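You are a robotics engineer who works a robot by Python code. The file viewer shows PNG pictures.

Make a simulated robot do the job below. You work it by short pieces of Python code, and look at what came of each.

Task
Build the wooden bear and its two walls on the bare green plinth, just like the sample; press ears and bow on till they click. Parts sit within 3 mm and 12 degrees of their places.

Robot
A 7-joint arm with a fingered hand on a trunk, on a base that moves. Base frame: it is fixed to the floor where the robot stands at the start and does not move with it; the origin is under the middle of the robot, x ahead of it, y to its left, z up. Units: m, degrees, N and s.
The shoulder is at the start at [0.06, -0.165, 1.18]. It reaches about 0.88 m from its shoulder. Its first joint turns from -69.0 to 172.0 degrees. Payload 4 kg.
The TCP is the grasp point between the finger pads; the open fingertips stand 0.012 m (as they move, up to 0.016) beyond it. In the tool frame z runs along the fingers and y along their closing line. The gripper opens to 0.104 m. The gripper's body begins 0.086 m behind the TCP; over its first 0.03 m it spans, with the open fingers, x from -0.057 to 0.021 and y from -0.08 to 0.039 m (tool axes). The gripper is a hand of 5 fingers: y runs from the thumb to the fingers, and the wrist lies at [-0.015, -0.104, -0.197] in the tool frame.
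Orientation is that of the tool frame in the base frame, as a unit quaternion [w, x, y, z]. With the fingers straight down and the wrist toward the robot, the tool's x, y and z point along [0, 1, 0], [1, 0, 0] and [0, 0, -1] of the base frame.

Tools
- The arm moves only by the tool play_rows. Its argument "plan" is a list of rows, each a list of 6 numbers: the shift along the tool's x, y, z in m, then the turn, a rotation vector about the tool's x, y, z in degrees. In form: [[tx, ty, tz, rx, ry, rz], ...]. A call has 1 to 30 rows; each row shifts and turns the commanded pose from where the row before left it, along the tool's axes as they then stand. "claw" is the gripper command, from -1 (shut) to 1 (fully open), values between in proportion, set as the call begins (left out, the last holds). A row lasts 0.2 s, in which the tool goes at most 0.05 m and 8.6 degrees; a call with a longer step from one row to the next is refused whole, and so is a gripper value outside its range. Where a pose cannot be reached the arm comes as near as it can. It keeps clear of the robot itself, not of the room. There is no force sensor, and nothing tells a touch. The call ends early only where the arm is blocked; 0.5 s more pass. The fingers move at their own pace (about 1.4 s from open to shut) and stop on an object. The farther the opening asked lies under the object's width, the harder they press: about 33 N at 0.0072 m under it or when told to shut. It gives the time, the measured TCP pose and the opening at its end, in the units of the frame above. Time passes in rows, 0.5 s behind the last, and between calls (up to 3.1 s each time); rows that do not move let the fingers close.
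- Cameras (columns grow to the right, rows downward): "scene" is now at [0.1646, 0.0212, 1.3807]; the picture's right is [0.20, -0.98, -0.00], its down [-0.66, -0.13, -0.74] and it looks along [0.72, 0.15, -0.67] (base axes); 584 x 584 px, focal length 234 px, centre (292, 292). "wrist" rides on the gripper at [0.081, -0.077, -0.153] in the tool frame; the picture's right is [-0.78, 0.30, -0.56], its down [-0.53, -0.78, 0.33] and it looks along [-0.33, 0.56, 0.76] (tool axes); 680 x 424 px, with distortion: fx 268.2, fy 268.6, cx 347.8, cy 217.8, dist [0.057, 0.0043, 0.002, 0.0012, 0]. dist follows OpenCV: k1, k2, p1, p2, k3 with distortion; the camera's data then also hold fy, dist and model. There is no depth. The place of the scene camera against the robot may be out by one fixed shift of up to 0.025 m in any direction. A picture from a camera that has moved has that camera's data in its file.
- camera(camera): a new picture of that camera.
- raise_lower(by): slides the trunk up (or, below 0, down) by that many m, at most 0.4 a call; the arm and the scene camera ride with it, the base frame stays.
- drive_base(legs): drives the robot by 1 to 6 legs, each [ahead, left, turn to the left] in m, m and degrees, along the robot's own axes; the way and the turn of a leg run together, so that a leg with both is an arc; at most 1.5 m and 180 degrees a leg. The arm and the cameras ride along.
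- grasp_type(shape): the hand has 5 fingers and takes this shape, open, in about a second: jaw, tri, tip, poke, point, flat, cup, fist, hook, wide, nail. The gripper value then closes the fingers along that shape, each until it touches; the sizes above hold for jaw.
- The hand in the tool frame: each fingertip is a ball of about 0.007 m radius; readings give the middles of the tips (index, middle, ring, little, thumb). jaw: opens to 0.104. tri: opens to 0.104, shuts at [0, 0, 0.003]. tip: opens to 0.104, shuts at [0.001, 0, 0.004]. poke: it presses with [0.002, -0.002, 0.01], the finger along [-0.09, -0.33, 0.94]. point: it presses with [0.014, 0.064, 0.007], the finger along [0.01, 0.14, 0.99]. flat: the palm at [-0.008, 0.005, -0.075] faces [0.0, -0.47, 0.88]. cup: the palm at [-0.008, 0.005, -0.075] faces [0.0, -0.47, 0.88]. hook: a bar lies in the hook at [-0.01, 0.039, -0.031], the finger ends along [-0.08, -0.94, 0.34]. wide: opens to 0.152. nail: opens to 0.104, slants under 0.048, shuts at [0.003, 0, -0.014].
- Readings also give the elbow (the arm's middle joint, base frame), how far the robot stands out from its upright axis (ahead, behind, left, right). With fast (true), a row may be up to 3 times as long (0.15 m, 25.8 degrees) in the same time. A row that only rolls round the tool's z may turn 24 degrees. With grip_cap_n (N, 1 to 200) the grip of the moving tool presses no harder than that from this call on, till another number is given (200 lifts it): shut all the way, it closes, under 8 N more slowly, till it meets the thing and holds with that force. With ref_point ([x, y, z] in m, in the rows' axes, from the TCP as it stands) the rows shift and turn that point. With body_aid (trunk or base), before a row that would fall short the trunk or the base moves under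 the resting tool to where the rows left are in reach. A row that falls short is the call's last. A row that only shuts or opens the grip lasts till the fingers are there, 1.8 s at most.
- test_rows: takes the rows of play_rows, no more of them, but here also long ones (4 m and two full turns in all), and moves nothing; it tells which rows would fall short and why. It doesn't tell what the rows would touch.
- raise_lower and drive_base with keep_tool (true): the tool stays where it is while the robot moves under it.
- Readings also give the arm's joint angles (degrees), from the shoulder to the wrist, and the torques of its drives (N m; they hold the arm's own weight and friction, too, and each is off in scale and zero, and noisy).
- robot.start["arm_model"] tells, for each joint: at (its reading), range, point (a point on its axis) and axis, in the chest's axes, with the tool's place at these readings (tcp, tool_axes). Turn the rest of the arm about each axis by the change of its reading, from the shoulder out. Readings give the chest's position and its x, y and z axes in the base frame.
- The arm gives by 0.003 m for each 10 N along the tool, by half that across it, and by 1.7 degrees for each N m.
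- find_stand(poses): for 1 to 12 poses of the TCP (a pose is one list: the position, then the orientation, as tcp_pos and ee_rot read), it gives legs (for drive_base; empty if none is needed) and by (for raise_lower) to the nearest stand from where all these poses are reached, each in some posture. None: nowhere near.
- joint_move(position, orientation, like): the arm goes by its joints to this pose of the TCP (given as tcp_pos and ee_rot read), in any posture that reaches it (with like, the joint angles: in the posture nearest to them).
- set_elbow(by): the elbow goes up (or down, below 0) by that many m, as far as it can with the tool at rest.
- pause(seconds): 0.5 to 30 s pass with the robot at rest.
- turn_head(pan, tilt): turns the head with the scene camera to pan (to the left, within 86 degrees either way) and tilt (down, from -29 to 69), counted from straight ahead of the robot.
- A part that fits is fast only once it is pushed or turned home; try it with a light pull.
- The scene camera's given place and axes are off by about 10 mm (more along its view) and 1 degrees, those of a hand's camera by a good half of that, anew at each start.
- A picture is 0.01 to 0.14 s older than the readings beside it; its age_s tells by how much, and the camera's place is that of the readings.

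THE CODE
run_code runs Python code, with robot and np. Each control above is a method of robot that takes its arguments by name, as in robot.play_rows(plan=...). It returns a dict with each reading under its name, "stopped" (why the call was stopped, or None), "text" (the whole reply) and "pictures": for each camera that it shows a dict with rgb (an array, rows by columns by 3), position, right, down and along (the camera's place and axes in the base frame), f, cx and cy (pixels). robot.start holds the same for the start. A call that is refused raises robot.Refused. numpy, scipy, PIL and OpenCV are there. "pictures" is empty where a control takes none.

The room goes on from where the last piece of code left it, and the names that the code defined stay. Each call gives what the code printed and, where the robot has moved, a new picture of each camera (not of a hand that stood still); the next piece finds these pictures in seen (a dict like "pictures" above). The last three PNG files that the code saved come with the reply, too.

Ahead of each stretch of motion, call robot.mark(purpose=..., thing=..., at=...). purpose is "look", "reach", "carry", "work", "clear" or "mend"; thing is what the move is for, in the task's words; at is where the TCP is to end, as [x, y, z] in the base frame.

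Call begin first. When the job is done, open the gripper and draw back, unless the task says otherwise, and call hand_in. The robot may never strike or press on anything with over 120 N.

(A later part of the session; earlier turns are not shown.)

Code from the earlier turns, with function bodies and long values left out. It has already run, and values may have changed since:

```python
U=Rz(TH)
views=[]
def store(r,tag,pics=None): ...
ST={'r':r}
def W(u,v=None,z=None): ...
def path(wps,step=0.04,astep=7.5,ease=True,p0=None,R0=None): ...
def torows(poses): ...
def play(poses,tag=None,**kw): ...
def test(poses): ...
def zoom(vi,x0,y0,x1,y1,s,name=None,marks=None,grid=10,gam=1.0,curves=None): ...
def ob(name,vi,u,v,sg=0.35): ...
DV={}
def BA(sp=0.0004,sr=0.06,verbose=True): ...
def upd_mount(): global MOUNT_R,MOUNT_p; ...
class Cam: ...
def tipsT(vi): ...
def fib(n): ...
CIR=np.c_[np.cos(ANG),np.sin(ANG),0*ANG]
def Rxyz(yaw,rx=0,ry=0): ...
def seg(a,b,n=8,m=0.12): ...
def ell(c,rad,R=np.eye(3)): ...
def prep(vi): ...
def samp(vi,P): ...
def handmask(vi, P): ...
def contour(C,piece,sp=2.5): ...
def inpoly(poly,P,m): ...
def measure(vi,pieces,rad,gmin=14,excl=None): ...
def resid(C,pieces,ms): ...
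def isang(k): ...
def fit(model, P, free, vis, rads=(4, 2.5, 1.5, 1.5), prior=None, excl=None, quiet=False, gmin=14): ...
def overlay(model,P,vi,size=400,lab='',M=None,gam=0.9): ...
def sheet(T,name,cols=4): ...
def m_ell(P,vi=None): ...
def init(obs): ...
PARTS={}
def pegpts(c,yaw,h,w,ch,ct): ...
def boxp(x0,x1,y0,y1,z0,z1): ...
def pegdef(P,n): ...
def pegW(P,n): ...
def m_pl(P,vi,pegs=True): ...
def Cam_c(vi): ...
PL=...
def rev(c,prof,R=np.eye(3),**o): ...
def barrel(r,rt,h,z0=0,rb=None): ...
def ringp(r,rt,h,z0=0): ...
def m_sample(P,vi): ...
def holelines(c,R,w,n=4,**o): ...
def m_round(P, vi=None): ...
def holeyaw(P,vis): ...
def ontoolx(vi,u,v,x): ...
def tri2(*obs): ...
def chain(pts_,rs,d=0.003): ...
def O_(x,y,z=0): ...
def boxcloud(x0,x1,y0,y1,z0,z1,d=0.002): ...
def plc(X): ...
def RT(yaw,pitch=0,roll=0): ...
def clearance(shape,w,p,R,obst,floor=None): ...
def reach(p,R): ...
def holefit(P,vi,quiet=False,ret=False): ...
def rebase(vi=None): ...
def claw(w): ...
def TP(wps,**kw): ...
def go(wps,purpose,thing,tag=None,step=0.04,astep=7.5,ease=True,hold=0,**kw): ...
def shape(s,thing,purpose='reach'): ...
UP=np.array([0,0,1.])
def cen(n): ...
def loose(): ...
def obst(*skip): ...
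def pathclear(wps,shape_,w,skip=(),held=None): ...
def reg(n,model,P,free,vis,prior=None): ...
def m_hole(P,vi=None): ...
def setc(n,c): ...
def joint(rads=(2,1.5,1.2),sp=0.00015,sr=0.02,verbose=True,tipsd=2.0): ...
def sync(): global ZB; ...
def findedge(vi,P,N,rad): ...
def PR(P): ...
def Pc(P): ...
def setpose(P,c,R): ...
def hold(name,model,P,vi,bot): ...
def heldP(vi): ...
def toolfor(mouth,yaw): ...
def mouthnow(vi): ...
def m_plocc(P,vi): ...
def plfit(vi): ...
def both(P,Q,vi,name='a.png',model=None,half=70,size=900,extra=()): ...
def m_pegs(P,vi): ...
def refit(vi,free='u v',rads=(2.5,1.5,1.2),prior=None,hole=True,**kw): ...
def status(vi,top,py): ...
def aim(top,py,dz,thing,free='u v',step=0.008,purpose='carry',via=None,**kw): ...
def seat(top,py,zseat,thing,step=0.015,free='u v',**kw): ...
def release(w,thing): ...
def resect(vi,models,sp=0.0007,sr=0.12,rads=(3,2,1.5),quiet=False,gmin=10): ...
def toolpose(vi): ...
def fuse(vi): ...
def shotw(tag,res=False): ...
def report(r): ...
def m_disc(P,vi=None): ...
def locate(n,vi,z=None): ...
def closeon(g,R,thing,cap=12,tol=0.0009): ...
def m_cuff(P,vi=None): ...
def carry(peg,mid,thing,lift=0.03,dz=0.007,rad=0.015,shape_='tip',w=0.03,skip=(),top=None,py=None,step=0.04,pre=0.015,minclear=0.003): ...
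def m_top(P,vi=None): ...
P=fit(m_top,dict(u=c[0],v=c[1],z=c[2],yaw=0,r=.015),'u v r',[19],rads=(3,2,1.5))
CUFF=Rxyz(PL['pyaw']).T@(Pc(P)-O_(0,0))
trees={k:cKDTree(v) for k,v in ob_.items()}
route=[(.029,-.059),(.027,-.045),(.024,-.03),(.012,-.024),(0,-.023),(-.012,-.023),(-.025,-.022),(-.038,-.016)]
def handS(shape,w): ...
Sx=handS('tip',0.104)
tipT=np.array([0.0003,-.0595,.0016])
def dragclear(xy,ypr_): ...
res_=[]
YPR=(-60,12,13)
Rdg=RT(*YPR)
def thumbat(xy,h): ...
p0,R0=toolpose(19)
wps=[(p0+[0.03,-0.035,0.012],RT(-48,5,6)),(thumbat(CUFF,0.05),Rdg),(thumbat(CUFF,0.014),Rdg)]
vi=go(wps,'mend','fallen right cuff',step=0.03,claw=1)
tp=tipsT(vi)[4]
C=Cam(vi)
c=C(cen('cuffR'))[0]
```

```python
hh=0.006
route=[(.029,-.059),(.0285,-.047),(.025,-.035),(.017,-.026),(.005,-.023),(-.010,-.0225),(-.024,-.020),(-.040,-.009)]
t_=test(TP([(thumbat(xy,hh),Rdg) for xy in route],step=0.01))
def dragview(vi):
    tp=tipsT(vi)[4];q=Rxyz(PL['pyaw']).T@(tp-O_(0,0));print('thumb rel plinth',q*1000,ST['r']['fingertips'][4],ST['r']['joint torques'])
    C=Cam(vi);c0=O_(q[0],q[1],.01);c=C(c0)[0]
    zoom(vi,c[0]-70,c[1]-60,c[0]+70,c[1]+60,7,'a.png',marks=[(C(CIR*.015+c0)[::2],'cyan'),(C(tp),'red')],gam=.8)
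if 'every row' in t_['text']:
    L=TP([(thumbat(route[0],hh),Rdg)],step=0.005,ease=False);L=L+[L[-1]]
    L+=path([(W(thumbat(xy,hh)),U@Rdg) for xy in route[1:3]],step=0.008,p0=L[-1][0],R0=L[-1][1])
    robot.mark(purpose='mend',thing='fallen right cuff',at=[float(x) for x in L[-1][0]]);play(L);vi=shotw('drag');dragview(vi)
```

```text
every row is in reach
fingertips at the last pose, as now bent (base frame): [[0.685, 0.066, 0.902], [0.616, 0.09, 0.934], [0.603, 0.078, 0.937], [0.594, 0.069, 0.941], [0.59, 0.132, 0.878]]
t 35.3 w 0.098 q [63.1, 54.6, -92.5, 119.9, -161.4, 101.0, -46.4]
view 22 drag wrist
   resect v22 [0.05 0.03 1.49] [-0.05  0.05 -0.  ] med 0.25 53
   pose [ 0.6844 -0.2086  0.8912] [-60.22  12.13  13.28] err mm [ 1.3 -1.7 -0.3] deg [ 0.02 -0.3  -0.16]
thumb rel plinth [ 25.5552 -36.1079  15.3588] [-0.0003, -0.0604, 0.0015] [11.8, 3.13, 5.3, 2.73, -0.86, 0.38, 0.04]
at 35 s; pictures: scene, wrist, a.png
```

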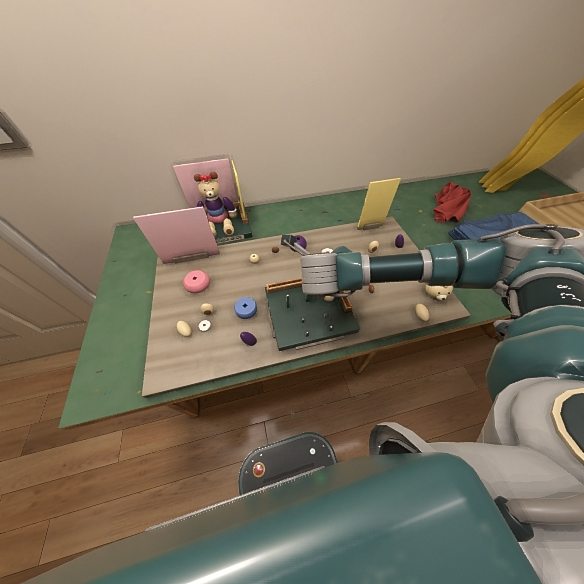

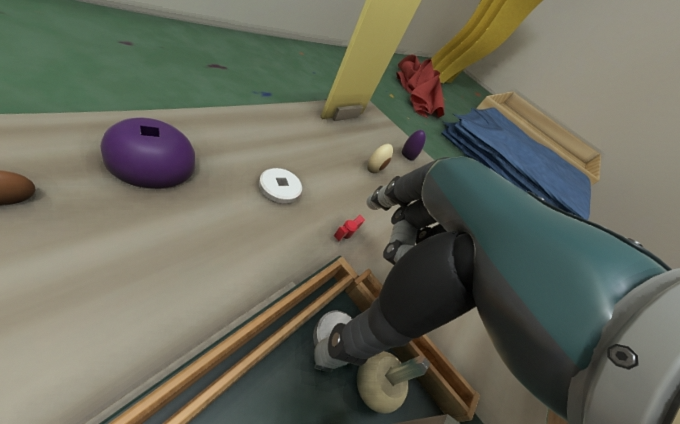

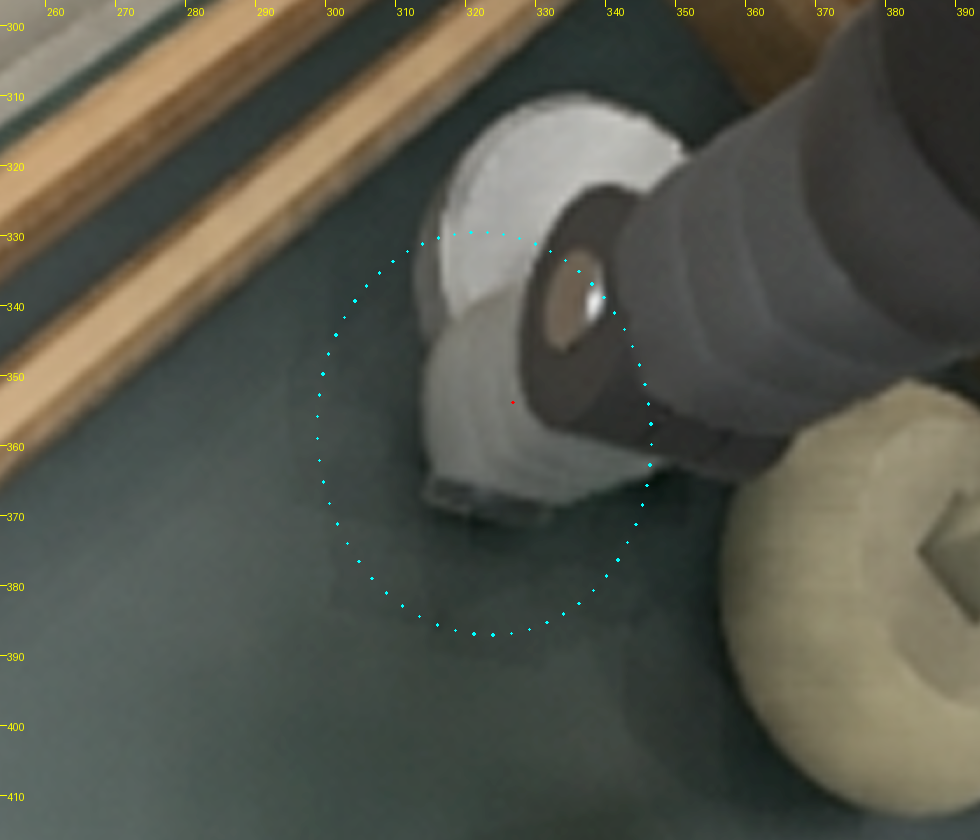

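```python
def m_top(P,vi=None): return [('loop',(CIR*P['r'])@PR(P).T+Pc(P),dict(top=1))]
def cuffpos(vi,u,v):
    c=Cam(vi).onz(u,v,PL['pz']+.0095);P=fit(m_top,dict(u=c[0],v=c[1],z=c[2],yaw=0,r=.015),'u v',[vi],rads=(4,2.5,1.5),gmin=25)
    q=Rxyz(PL['pyaw']).T@(Pc(P)-O_(0,0));print('cuff rel plinth',q*1000);return P,q
P1,q=cuffpos(21,317,359);I1=overlay(m_top,P1,21,500,M=fit.M)
P2,q=cuffpos(22,338,335);sheet([I1,overlay(m_top,P2,22,500,M=fit.M)],'a.png')
DV[22]=np.zeros(6);print(Rxyz(PL['pyaw']).T@(tipsT(22)[4]-O_(0,0))*1000);cuffpos(22,338,335)
```

```text
u=658.8(0.0) v=-180.9(0.0) | med px {21: (0.1, 94)}
cuff rel plinth [ 29.2818 -59.43     9.5   ]
  u=658.1(0.0) v=-174.2(0.1) | med px {22: (0.23, 54)}
cuff rel plinth [ 28.5666 -52.7185   9.5   ]
[ 25.0596 -35.0586  16.3879]
  u=657.7(0.0) v=-173.8(0.1) | med px {22: (0.21, 54)}
cuff rel plinth [ 28.1126 -52.2579   9.5   ]
at 35 s; pictures: a.png
```

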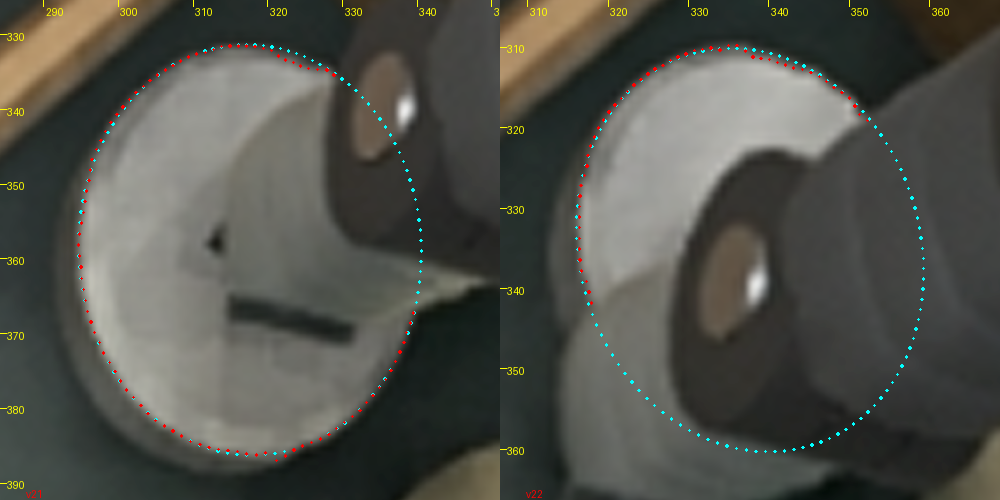

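```python
tipT=np.array([-.0003,-.0604,.0015])
def dragclear(xy,ypr_,h=.009):
    R=RT(*ypr_);p=O_(xy[0],xy[1],h)-R@tipT;X=Sx[:,:3]@R.T+p;far=np.linalg.norm(Sx[:,:3]-tipT,axis=1)>.022
    d={k:(t.query(X[far])[0]-Sx[far,3]).min() for k,t in trees.items()};k=min(d,key=d.get);return d[k],k,p,R
rt=[(.039,-.074),(.032,-.06),(.025,-.048),(.038,-.031),(.025,-.027),(.012,-.024),(0,-.023),(-.017,-.02)]
res_=[]
for y in(-90,-75,-60,-50,0):
  for pt_ in(10,15,20,25):
    for ro in(8,12,16,20):
        a=[dragclear(xy,(y,pt_,ro))[:2] for xy in rt];res_.append((min(a),(y,pt_,ro)))
res_.sort(reverse=True)
for a,b in res_[:14]: print(round(a[0]*1000,1),a[1],b,[reach(*dragclear(xy,b)[2:]) for xy in(rt[0],rt[3],rt[-1])])
print([(round(a*1000,1),k) for xy in rt for a,k,_,_2 in [dragclear(xy,YPR)]])
```

```text
7.4 slotS (0, 20, 8) [True, True, False]
7.3 slotS (0, 25, 8) [True, False, False]
7.0 slotB (0, 15, 8) [True, True, False]
6.4 slotS (0, 20, 12) [True, True, True]
6.4 slotS (0, 15, 12) [True, True, True]
6.3 slotS (0, 25, 12) [True, True, True]
5.9 aR (-50, 10, 8) [True, True, True]
5.8 slotB (0, 10, 8) [True, True, True]
5.6 slotB (0, 10, 12) [True, True, True]
5.5 slotS (0, 20, 16) [True, True, True]
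5.4 slotS (0, 15, 16) [True, True, True]
5.4 slotS (0, 25, 16) [True, True, True]
5.2 slotS (-60, 15, 20) [True, True, True]
5.2 slotS (0, 10, 16) [True, True, True]
[(np.float64(5.9), 'slotS'), (np.float64(14.6), 'slotB'), (np.float64(11.8), 'handR'), (np.float64(2.7), 'post'), (np.float64(4.4), 'post'), (np.float64(9.6), 'post'), (np.float64(8.6), 'aR'), (np.float64(4.8), 'aR')]
at 35 s; pictures: none, as the robot has not moved
```

```python
def th(xy,h,R=None):
    R=Rdg if R is None else R
    return (O_(xy[0],xy[1],h)-R@tipT,R)
q=np.array([.0284,-.0525]);d=np.array([-.43,.903]);s0=q-d*0.0245;print(s0)
rebase(22)
vi=go([th((.027,-.039),.024),th((.036,-.066),.026),th(s0,.022),th(s0,.0135)],'mend','fallen right cuff',step=0.012)
dragview(vi);P2,q=cuffpos(vi,*Cam(vi)(O_(*q,.0095))[0]);overlay(m_top,P2,vi,500,M=fit.M).save('b.png')
```

```text
[ 0.0389 -0.0746]
t 36.7 w 0.098 q [63.4, 59.4, -92.1, 117.1, -161.0, 94.1, -49.6]
view 23 fallen right cuff wrist
   pose [ 0.6968 -0.2466  0.8875] [-60.11  11.76  12.75] err mm [-0.8  0.6 -1.6] deg [ 0.08  0.33 -0.16]
thumb rel plinth [ 38.213  -73.9417  12.0971] [-0.0003, -0.0604, 0.0015] [11.62, 3.5, 5.51, 2.41, -0.92, 0.25, 0.05]
  u=658.4(0.0) v=-174.3(0.0) | med px {23: (0.2, 76)}
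cuff rel plinth [ 28.8088 -52.7543   9.5   ]
at 37 s; pictures: scene, wrist, a.png, b.png
```

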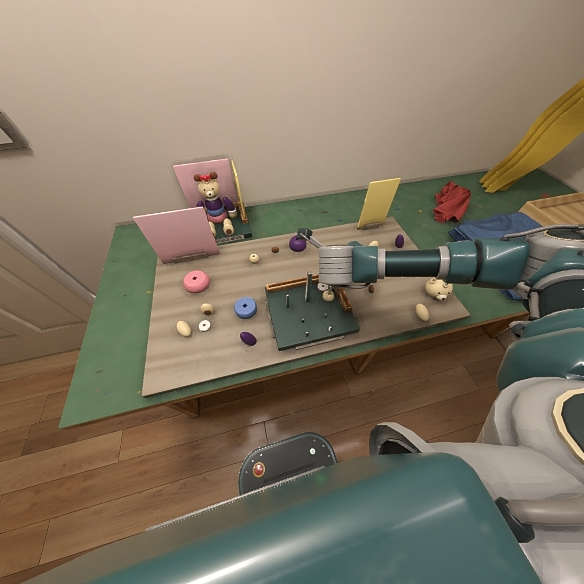

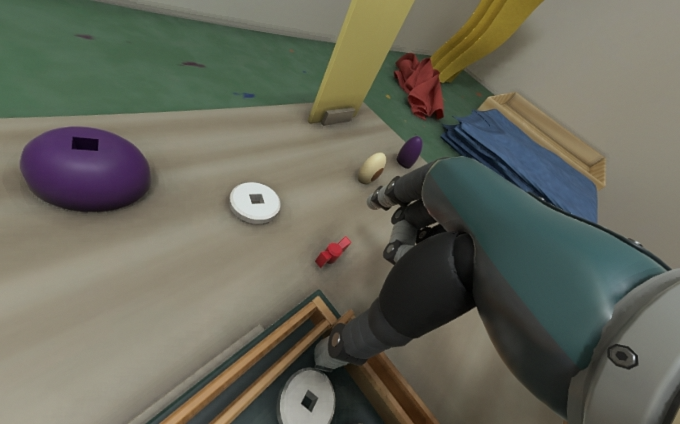

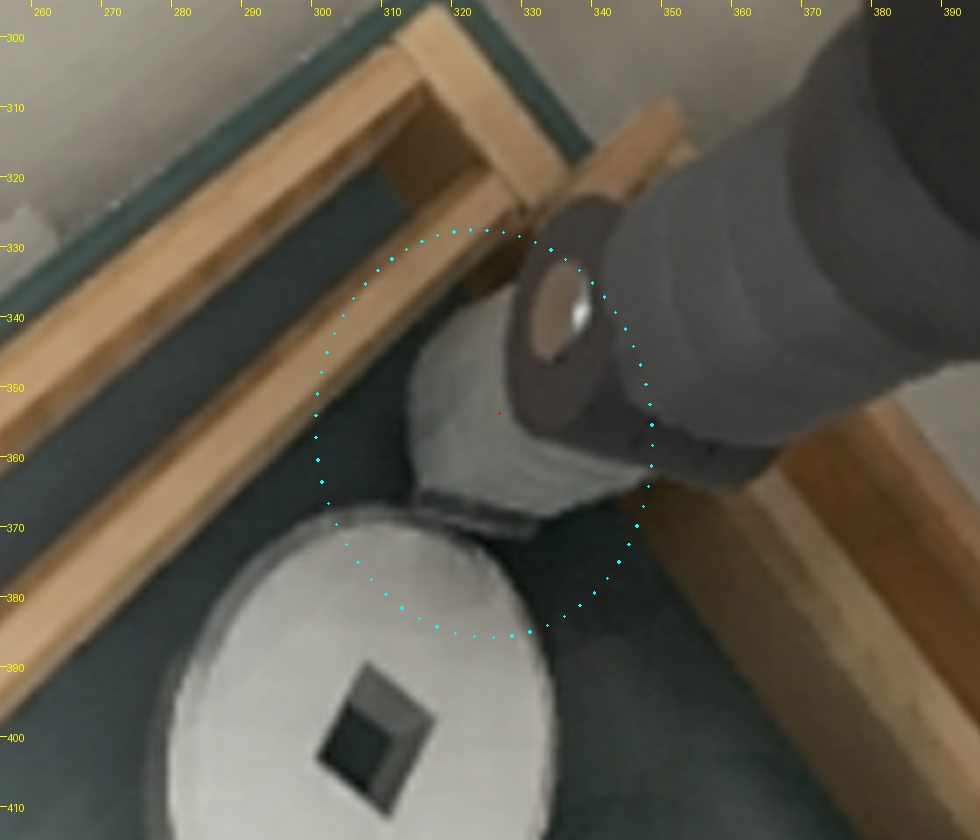

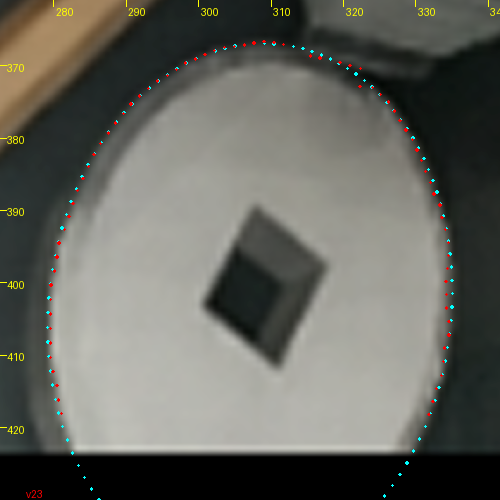

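```python
s0=np.array([.0386,-.0745]);d=np.array([-.46,.888])
vi=go([th(s0,.0095),th(s0+d*.005,.009),th(s0+d*.029,.009)],'mend','fallen right cuff',step=0.007)
dragview(vi);q=s0+d*.053;P2,q=cuffpos(vi,*Cam(vi)(O_(*q,.0095))[0]);overlay(m_top,P2,vi,500,M=fit.M).save('b.png')
```

```text
t 38.3 w 0.098 q [62.2, 56.7, -92.6, 119.5, -162.4, 98.1, -47.1]
view 24 fallen right cuff wrist
   resect v24 [ 0.13 -0.01  0.77] [-0.05 -0.01 -0.01] med 0.18 46
   pose [ 0.6844 -0.2211  0.8851] [-59.69  12.04  13.14] err mm [ 0.1 -0.   0.5] deg [ 0.03 -0.14  0.33]
thumb rel plinth [ 25.1484 -48.9216   9.4109] [-0.0003, -0.0604, 0.0015] [11.42, 4.35, 5.34, 2.68, -0.89, 0.26, 0.02]
  u=644.3(0.0) v=-150.7(0.0) | med px {24: (0.17, 75)}
cuff rel plinth [ 14.4463 -29.3222   9.5   ]
at 38 s; pictures: scene, wrist, a.png, b.png
```

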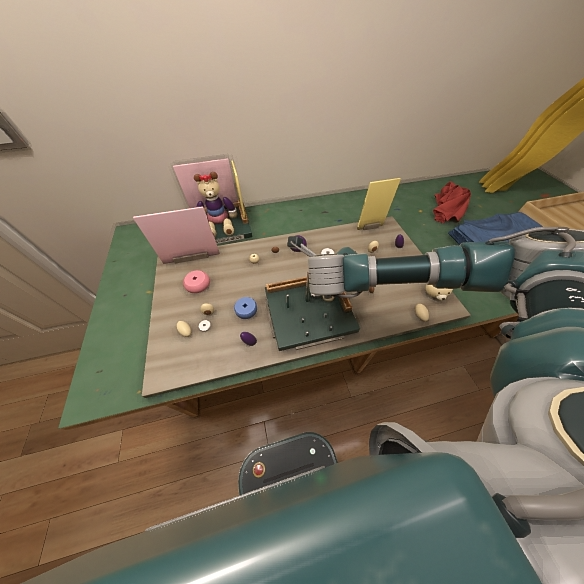

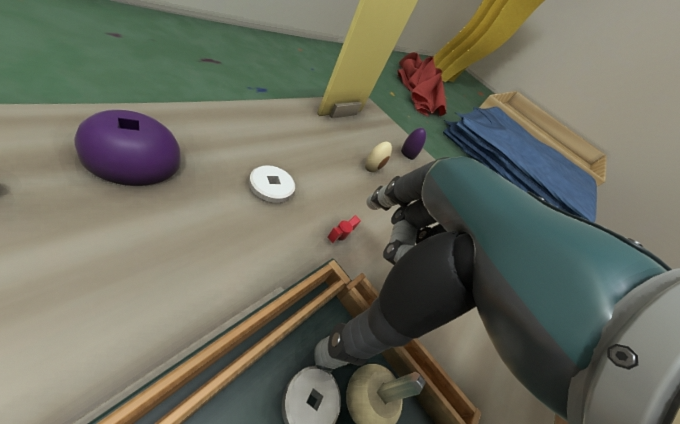

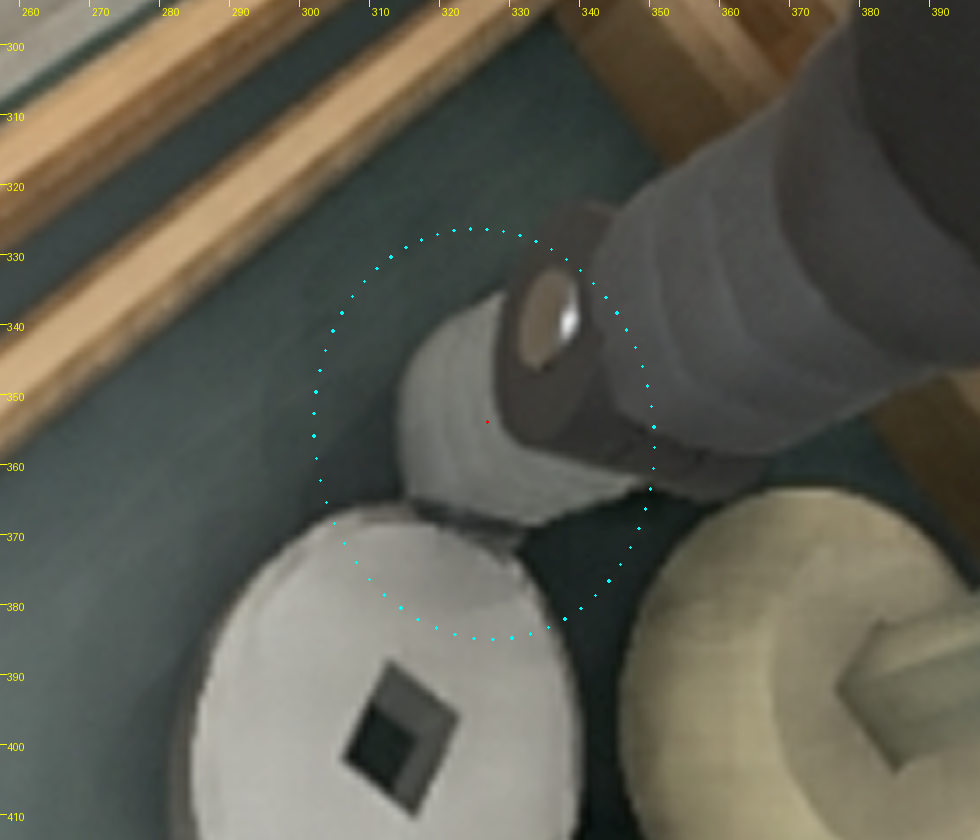

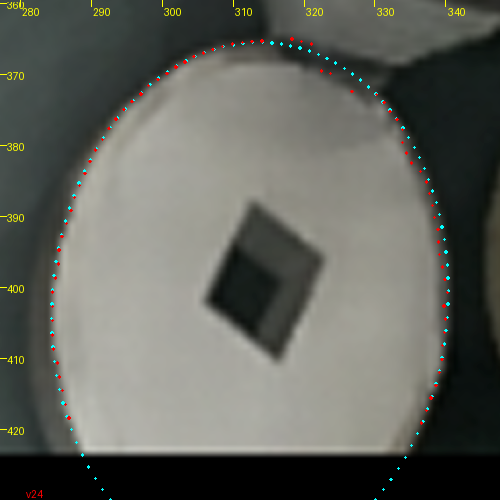

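```python
q=np.array([.0144,-.0293]);d=np.array([-.951,.309]);s0=q-d*.0245;s1=s0+d*.060
rt=[s0+d*t for t in np.linspace(0,.06,7)]
res_=[]
for y in(-45,-35,-25,-18,-10,0):
  for pt_ in(5,10,15,20):
    for ro in(4,8,12,16):
        a=[dragclear(xy,(y,pt_,ro))[:2] for xy in rt];res_.append((min(a),(y,pt_,ro)))
res_.sort(reverse=True)
for a,b in res_[:22]:
    R=RT(*b);L=TP([th((.034,-.047),.026,RT(*((np.array(b)+YPR)/2))),th(s0,.022,R),th(s0,.009,R),th(s1,.009,R)],step=.02)
    print(round(a[0]*1000,1),a[1],b,robot.test_rows(plan=torows(L))['text'][:110].split('\n')[0])
```

```text
9.7 slotB (-25, 20, 8) would fall short: row 6 (row 6: joint 3, 5 at its end (1 is at the shoulder); short by 0.007 m and 3.0 degrees
9.5 slotB (-18, 20, 8) would fall short: row 5, 6, 7 (row 5: joint 3, 5 at its end (1 is at the shoulder); short by 0.003 m and 2.0 d
9.4 aR (-18, 20, 12) would fall short: row 5, 6, 7 (row 5: joint 3, 5 at its end (1 is at the shoulder); short by 0.009 m and 6.0 d
9.2 slotB (-10, 20, 8) would fall short: row 5, 6, 7, 8 (row 5: joint 3, 5 at its end (1 is at the shoulder); short by 0.003 m and 3.
9.2 aR (-25, 20, 12) would fall short: row 5, 6 (row 5: joint 3, 5 at its end (1 is at the shoulder); short by 0.01 m and 6.0 degre
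9.2 aR (-10, 20, 12) would fall short: row 5, 6, 7, 8 (row 5: joint 3, 5 at its end (1 is at the shoulder); short by 0.008 m and 6.
8.7 slotB (0, 20, 12) would fall short: row 5, 6, 7, 8, 9 (row 5: joint 3, 5 at its end (1 is at the shoulder); short by 0.007 m and
8.5 aR (-35, 15, 8) every row is in reach
8.4 aR (-25, 15, 12) would fall short: row 6, 9 (row 6: joint 3, 5 at its end (1 is at the shoulder); short by 0.008 m and 3.0 degr
8.4 slotB (-25, 15, 8) would fall short: row 7, 10 (row 7: joint 3, 5 at its end (1 is at the shoulder); short by 0.009 m and 1.0 deg
8.3 aR (-35, 15, 12) every row is in reach
8.3 slotB (-18, 15, 12) would fall short: row 6, 7, 10 (row 6: joint 3, 5 at its end (1 is at the shoulder); short by 0.01 m and 7.0 d
8.2 slotB (-18, 15, 8) would fall short: row 6, 7, 10 (row 6: joint 3, 5 at its end (1 is at the shoulder); short by 0.006 m and 4.0 
8.1 post (-25, 15, 4) every row is in reach
7.9 slotB (-10, 15, 8) would fall short: row 6, 7, 8, 11 (row 6: joint 3, 5 at its end (1 is at the shoulder); short by 0.007 m and 4
7.9 slotB (-10, 15, 12) would fall short: row 6, 7, 8, 9, 10 (row 6: joint 3, 5 at its end (1 is at the shoulder); short by 0.012 m an
7.7 slotB (0, 15, 8) would fall short: row 6, 7, 10, 11, 12 (row 6: joint 3, 5 at its end (1 is at the shoulder); short by 0.01 m a
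7.6 aR (-35, 20, 8) every row is in reach
7.6 slotB (-35, 10, 8) every row is in reach
7.6 aR (-35, 20, 12) would fall short: row 5 (row 5: joint 3, 5 at its end (1 is at the shoulder); short by 0.006 m and 2.0 degrees
7.4 slotB (0, 15, 12) would fall short: row 5, 6, 7, 10, 12 (row 5: joint 5 at its end (1 is at the shoulder); short by 0.006 m and 
7.3 slotB (-25, 10, 12) would fall short: row 8 (row 8: joint 5 at its end (1 is at the shoulder); short by 0.01 m and 1.0 degrees; an
at 38 s; pictures: scene, wrist
```

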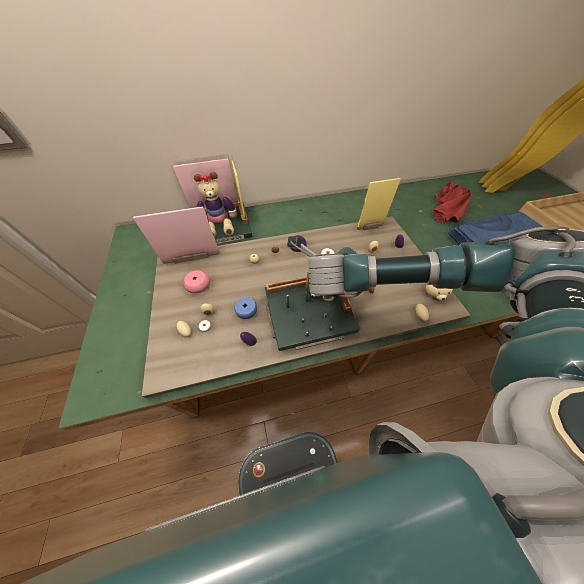

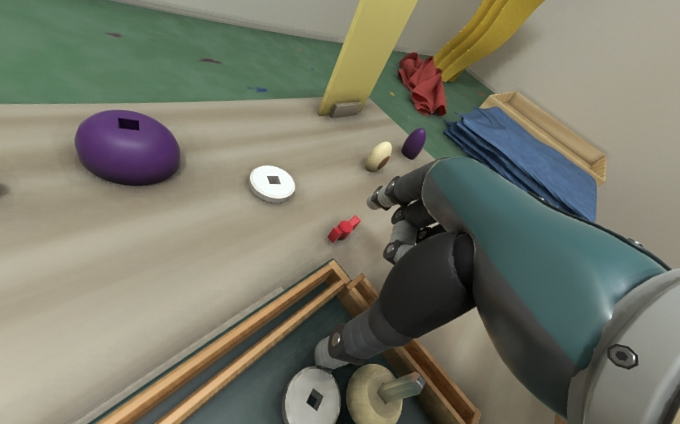

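```python
b=(-23,12,5);R2=RT(*b);print([(round(a*1000,1),k) for xy in rt for a,k,_,_2 in [dragclear(xy,b)]])
wps=[th((.030,-.051),.016,RT(-52,12,11)),th((.036,-.043),.018,RT(-35,12,8)),th(s0,.015,R2),th(s0,.0105,R2)]
pathclear(wps,'tip',.104,['cuffR']);test(TP(wps+[th(s1,.009,R2)],step=.015))
vi=go(wps,'mend','fallen right cuff',step=0.02,astep=6)
dragview(vi);P2,q=cuffpos(vi,*Cam(vi)(O_(*q,.0095))[0])
```

```text
[(np.float64(7.5), 'slotB'), (np.float64(14.3), 'slotB'), (np.float64(14.4), 'post'), (np.float64(13.3), 'post'), (np.float64(11.9), 'handR'), (np.float64(10.2), 'post'), (np.float64(10.1), 'post')]
clearance (np.float64(0.0013), 'slotB', array([ 0.722, -0.181,  0.886]))
every row is in reach
fingertips at the last pose, as now bent (base frame): [[0.729, 0.136, 0.895], [0.658, 0.121, 0.929], [0.655, 0.104, 0.935], [0.653, 0.092, 0.941], [0.613, 0.132, 0.872]]
t 40.4 w 0.098 q [69.5, 59.4, -98.4, 117.1, -164.0, 71.7, -75.9]
view 25 fallen right cuff wrist
   pose [ 0.723  -0.1812  0.8856] [-22.85  11.75   4.83] err mm [ 1.4  0.1 -0.6] deg [-0.06  0.29  0.12]
thumb rel plinth [ 38.9409 -36.8967  10.1322] [-0.0003, -0.0604, 0.0015] [11.82, 3.39, 5.93, 1.97, -0.93, -0.05, 0.01]
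  u=644.7(0.0) v=-150.5(0.0) | med px {25: (0.25, 71)}
cuff rel plinth [ 14.8677 -29.1552   9.5   ]
at 40 s; pictures: scene, wrist, a.png
```

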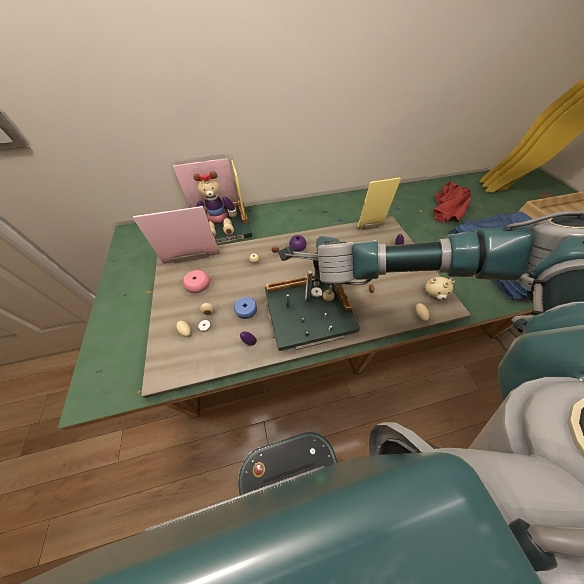

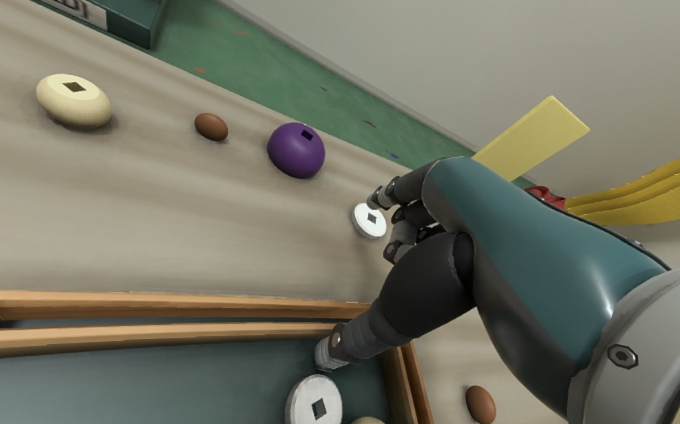

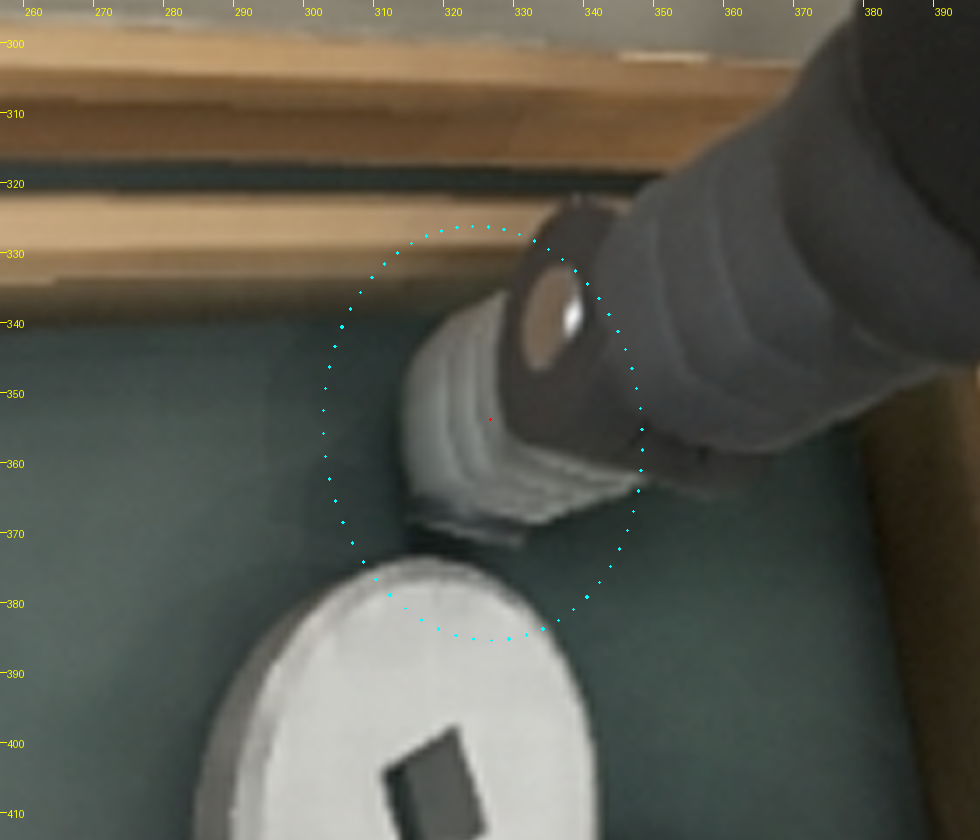

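```python
s0=np.array([.0378,-.0378]);d=np.array([-.955,.296]);R3=RT(-22,11,4)
vi=go([th(s0,.009,R3),th(s0+d*.032,.009,R3)],'mend','fallen right cuff',step=0.008)
dragview(vi);q=s0+d*.055;P2,q=cuffpos(vi,*Cam(vi)(O_(*q,.0095))[0])
if np.linalg.norm(q[:2]-(s0+d*.055))<0.004:
    vi=go([th(s0+d*.060+[0,-.0015],.009,R3)],'mend','fallen right cuff',step=0.008)
    dragview(vi);q=s0+d*.083;P2,q=cuffpos(vi,*Cam(vi)(O_(*q,.0095))[0])
```

```text
t 42.0 w 0.098 q [80.6, 58.6, -113.5, 122.5, -163.8, 73.8, -67.9]
view 26 fallen right cuff wrist
   resect v26 [-0.12 -1.15 -0.16] [ 0.02 -0.02  0.14] med 0.19 116
   pose [ 0.6921 -0.1714  0.8839] [-22.17  11.17   3.89] err mm [0.3 0.1 0.3] deg [-0.17 -0.11 -0.19]
thumb rel plinth [  7.6267 -28.0743   9.1096] [-0.0003, -0.0604, 0.0015] [11.66, 1.95, 5.84, 1.71, -0.73, 0.17, -0.05]
  u=614.5(0.1) v=-141.4(0.1) | med px {26: (0.75, 64)}
cuff rel plinth [-15.4089 -20.3824   9.5   ]
t 43.4 w 0.098 q [97.6, 52.6, -136.0, 127.6, -163.2, 74.3, -53.4]
view 27 fallen right cuff wrist
   resect v27 [ 0.75 -0.55 -0.39] [-0.04 -0.03  0.06] med 0.13 115
   pose [ 0.6647 -0.1645  0.8845] [-22.25  11.17   3.93] err mm [-0.5 -0.1  0.8] deg [-0.13 -0.13 -0.26]
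thumb rel plinth [-19.9007 -21.3845   9.646 ] [-0.0003, -0.0604, 0.0015] [12.02, -1.41, 5.08, 1.56, -0.83, 0.4, 0.06]
  u=590.5(0.0) v=-131.1(0.0) | med px {27: (0.21, 81)}
cuff rel plinth [-39.5229 -10.3311   9.5   ]
at 44 s; pictures: scene, wrist, a.png
```

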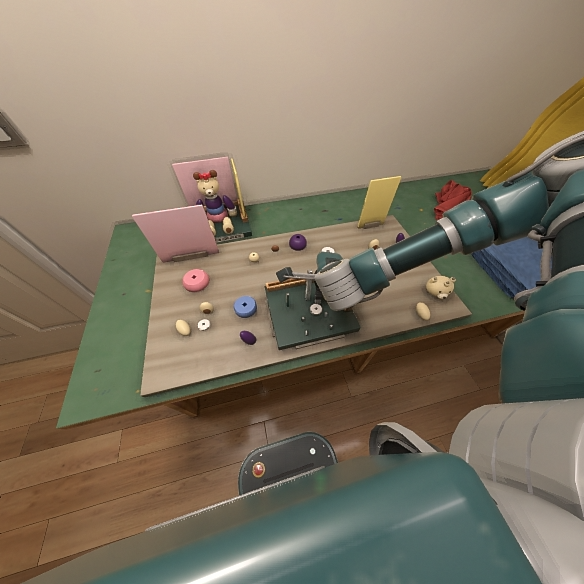

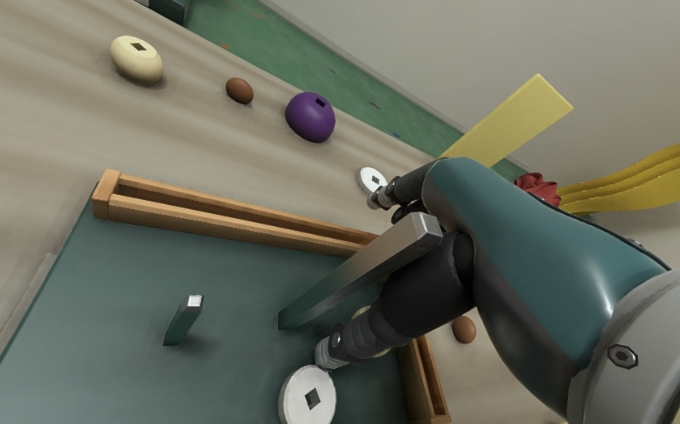

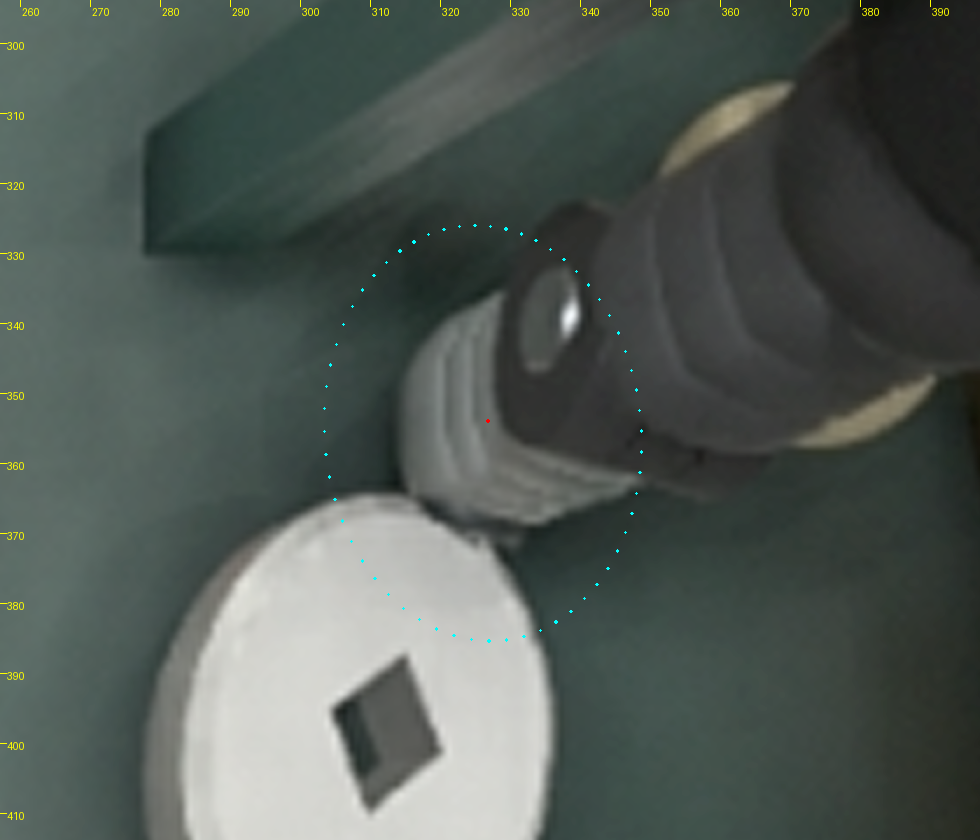

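```python
PARTS['cuffR'].update(u=P2['u'],v=P2['v'],z=PL['pz']+.010);P=locate('cuffR',27)
def m_cuff2(P,vi=None):
    c=Pc(P);R=PR(P)
    return [rev(c,[(P['r']-P['cb'],-P['h']),(P['r'],-P['h']+P['cb']),(P['r'],-P['ct']),(P['r']-P['ct'],0)],R)]+holelines(c,R,P['hole'],n=6)
Pq=fit(m_cuff2,dict(P,cb=.001,ct=.0015,h=.010),'u v r h ct',[27],rads=(2.5,1.5),prior=dict(ct=.0005));overlay(m_cuff2,Pq,27,700,M=fit.M).save('a.png')
cq=Pc(P)
for y in(-100,-90,-80,-70,-60):
    print(y,[(ro,round(c*1000,1),k) for ro in(0,-6) for c,k in [clearance('tip',.056,cq+UP*(-.010-.002),RT(y,0,ro),obst('cuffR'))]],reach(cq,RT(y)))
```

```text
hole v27: du=0.09 dv=-0.59 yaw=23.2(0.1) size=6.89 blur=0.44 rms=5.9 n=821
   cuffR at [ 0.5906 -0.1316  0.8716] yaw 23.2
  u=590.6(0.0) v=-131.6(0.0) r=15.0(0.1) h=9.6(0.3) ct=1.7(0.2) | med px {27: (0.11, 81)}
-100 [(0, np.float64(10.4), 'lR'), (-6, np.float64(2.8), 'post')] True
-90 [(0, np.float64(6.1), 'handR'), (-6, np.float64(4.1), 'handR')] True
-80 [(0, np.float64(0.2), 'handR'), (-6, np.float64(-1.5), 'handR')] True
-70 [(0, np.float64(-5.1), 'lL'), (-6, np.float64(-5.5), 'handR')] True
-60 [(0, np.float64(-6.4), 'handR'), (-6, np.float64(-6.7), 'handR')] True
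at 44 s; pictures: a.png
```

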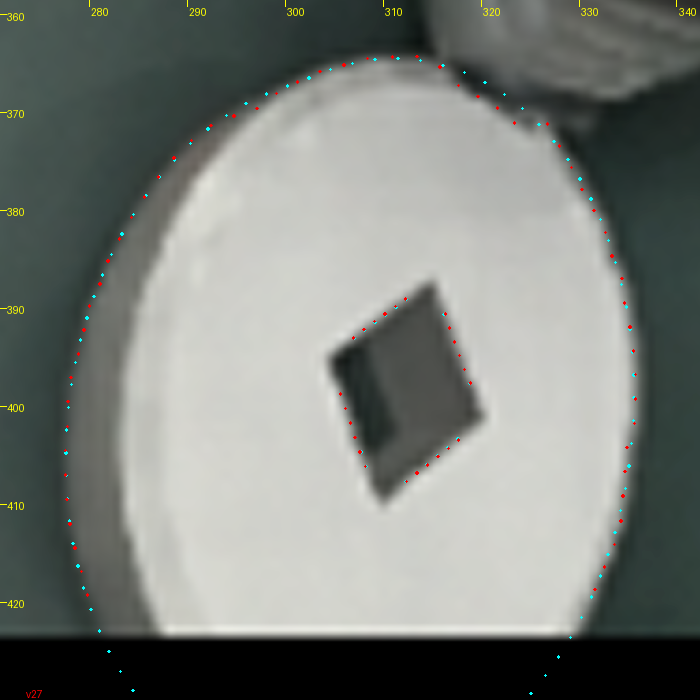

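```python
p0,R0=toolpose(27);rebase(27)
wps=[(p0+[0.003,-0.004,0.02],R0),(p0+[-0.02,-0.02,0.07],RT(-35,6,3)),(O_(-.035,-.045,.085),RT(-65,2,2)),(cq+[-0.004,-0.008,0.055],RT(-90)),(cq+UP*0.02,RT(-92))]
pathclear(wps,'tip',.104,['cuffR']);pathclear(wps,'tip',.05,['cuffR']);t_=test(TP(wps,step=.03))
```

```text
clearance (np.float64(0.011), 'handR', array([ 0.668, -0.167,  0.899]))
clearance (np.float64(0.0053), 'slotB', array([ 0.666, -0.165,  0.889]))
every row is in reach
fingertips at the last pose, as now bent (base frame): [[0.613, 0.076, 0.889], [0.581, 0.13, 0.938], [0.565, 0.126, 0.946], [0.554, 0.123, 0.953], [0.567, 0.185, 0.891]]
at 44 s; pictures: scene, wrist
```

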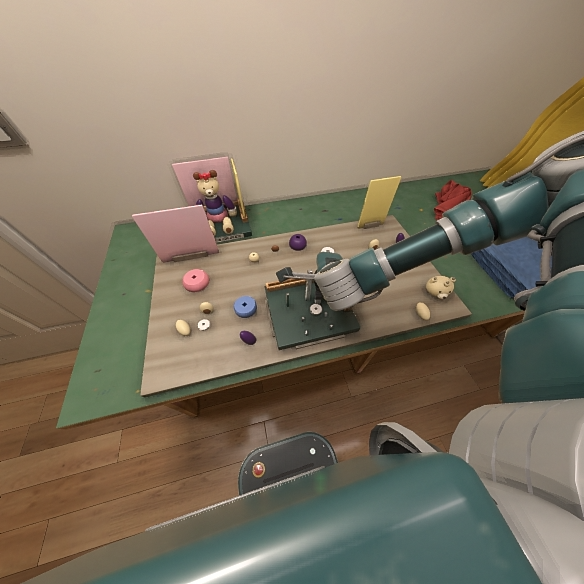

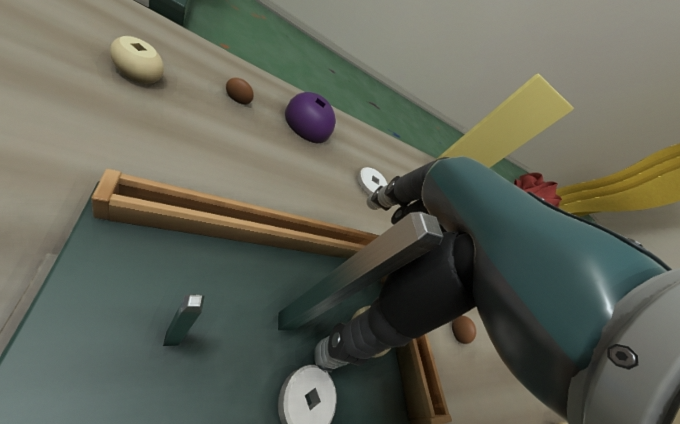

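```python
vi=go(wps[:3],'mend','fallen right cuff',step=0.03)
shape('nail','fallen right cuff','mend')
vi=go([wps[3],(cq+UP*0.016,RT(-92))],'mend','fallen right cuff',step=0.015,claw=claw(0.041),hold=1)
print(ST['r']['fingertips']);P=locate('cuffR',vi)
zoom(vi,290,190,430,330,7,'a.png',gam=.6,marks=[(Cam(vi)(tipsT(vi)),'red')])
rr=robot.camera(camera='scene');store(ST['r'],'nail',rr['pictures']);v2=len(views)-1
zoom(v2,260,255,360,355,10,'b.png',gam=.6,marks=[(Cam(v2)(tipsT(v2)),'red')])
```

```text
t 45.7 w 0.098 q [96.6, 48.8, -116.5, 132.8, -122.2, 104.7, -28.2]
view 28 fallen right cuff wrist
   resect v28 [ 1.14 -0.89  0.2 ] [0.01 0.17 0.15] med 0.17 207
   pose [ 0.5931 -0.1666  0.9458] [-64.45   1.61   2.16] err mm [-1.5 -0.8 -0.8] deg [0.42 0.02 0.55]
nail 0.098 [[-0.0005, 0.0583, 0.002], [-0.0091, -0.0038, -0.0464], [-0.025, -0.0075, -0.0548], [-0.0361, -0.0075, -0.0623], [-0.0003, -0.0604, 0.0015]]
t 48.6 w 0.0415 q [91.0, 34.7, -118.6, 115.8, -104.1, 102.1, -2.9]
view 29 fallen right cuff wrist
   resect v29 [ 0.29 -0.25  0.17] [-0.    0.07  0.05] med 0.13 178
   pose [ 0.5918 -0.1321  0.8875] [-92.36   0.38  -0.39] err mm [ 1.2 -0.4 -0.1] deg [-0.37  0.4  -0.36]
[[0.0003, 0.0278, -0.013], [-0.0091, -0.0038, -0.0464], [-0.025, -0.0075, -0.0548], [-0.0361, -0.0075, -0.0623], [0.0013, -0.0291, -0.0155]]
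  hole v29: du=-0.28 dv=0.14 yaw=23.1(0.4) size=6.74 blur=0.47 rms=3.5 n=276
   cuffR at [ 0.5903 -0.1315  0.8716] yaw 23.1
view 30 nail scene
at 49 s; pictures: scene, wrist, a.png, b.png
```

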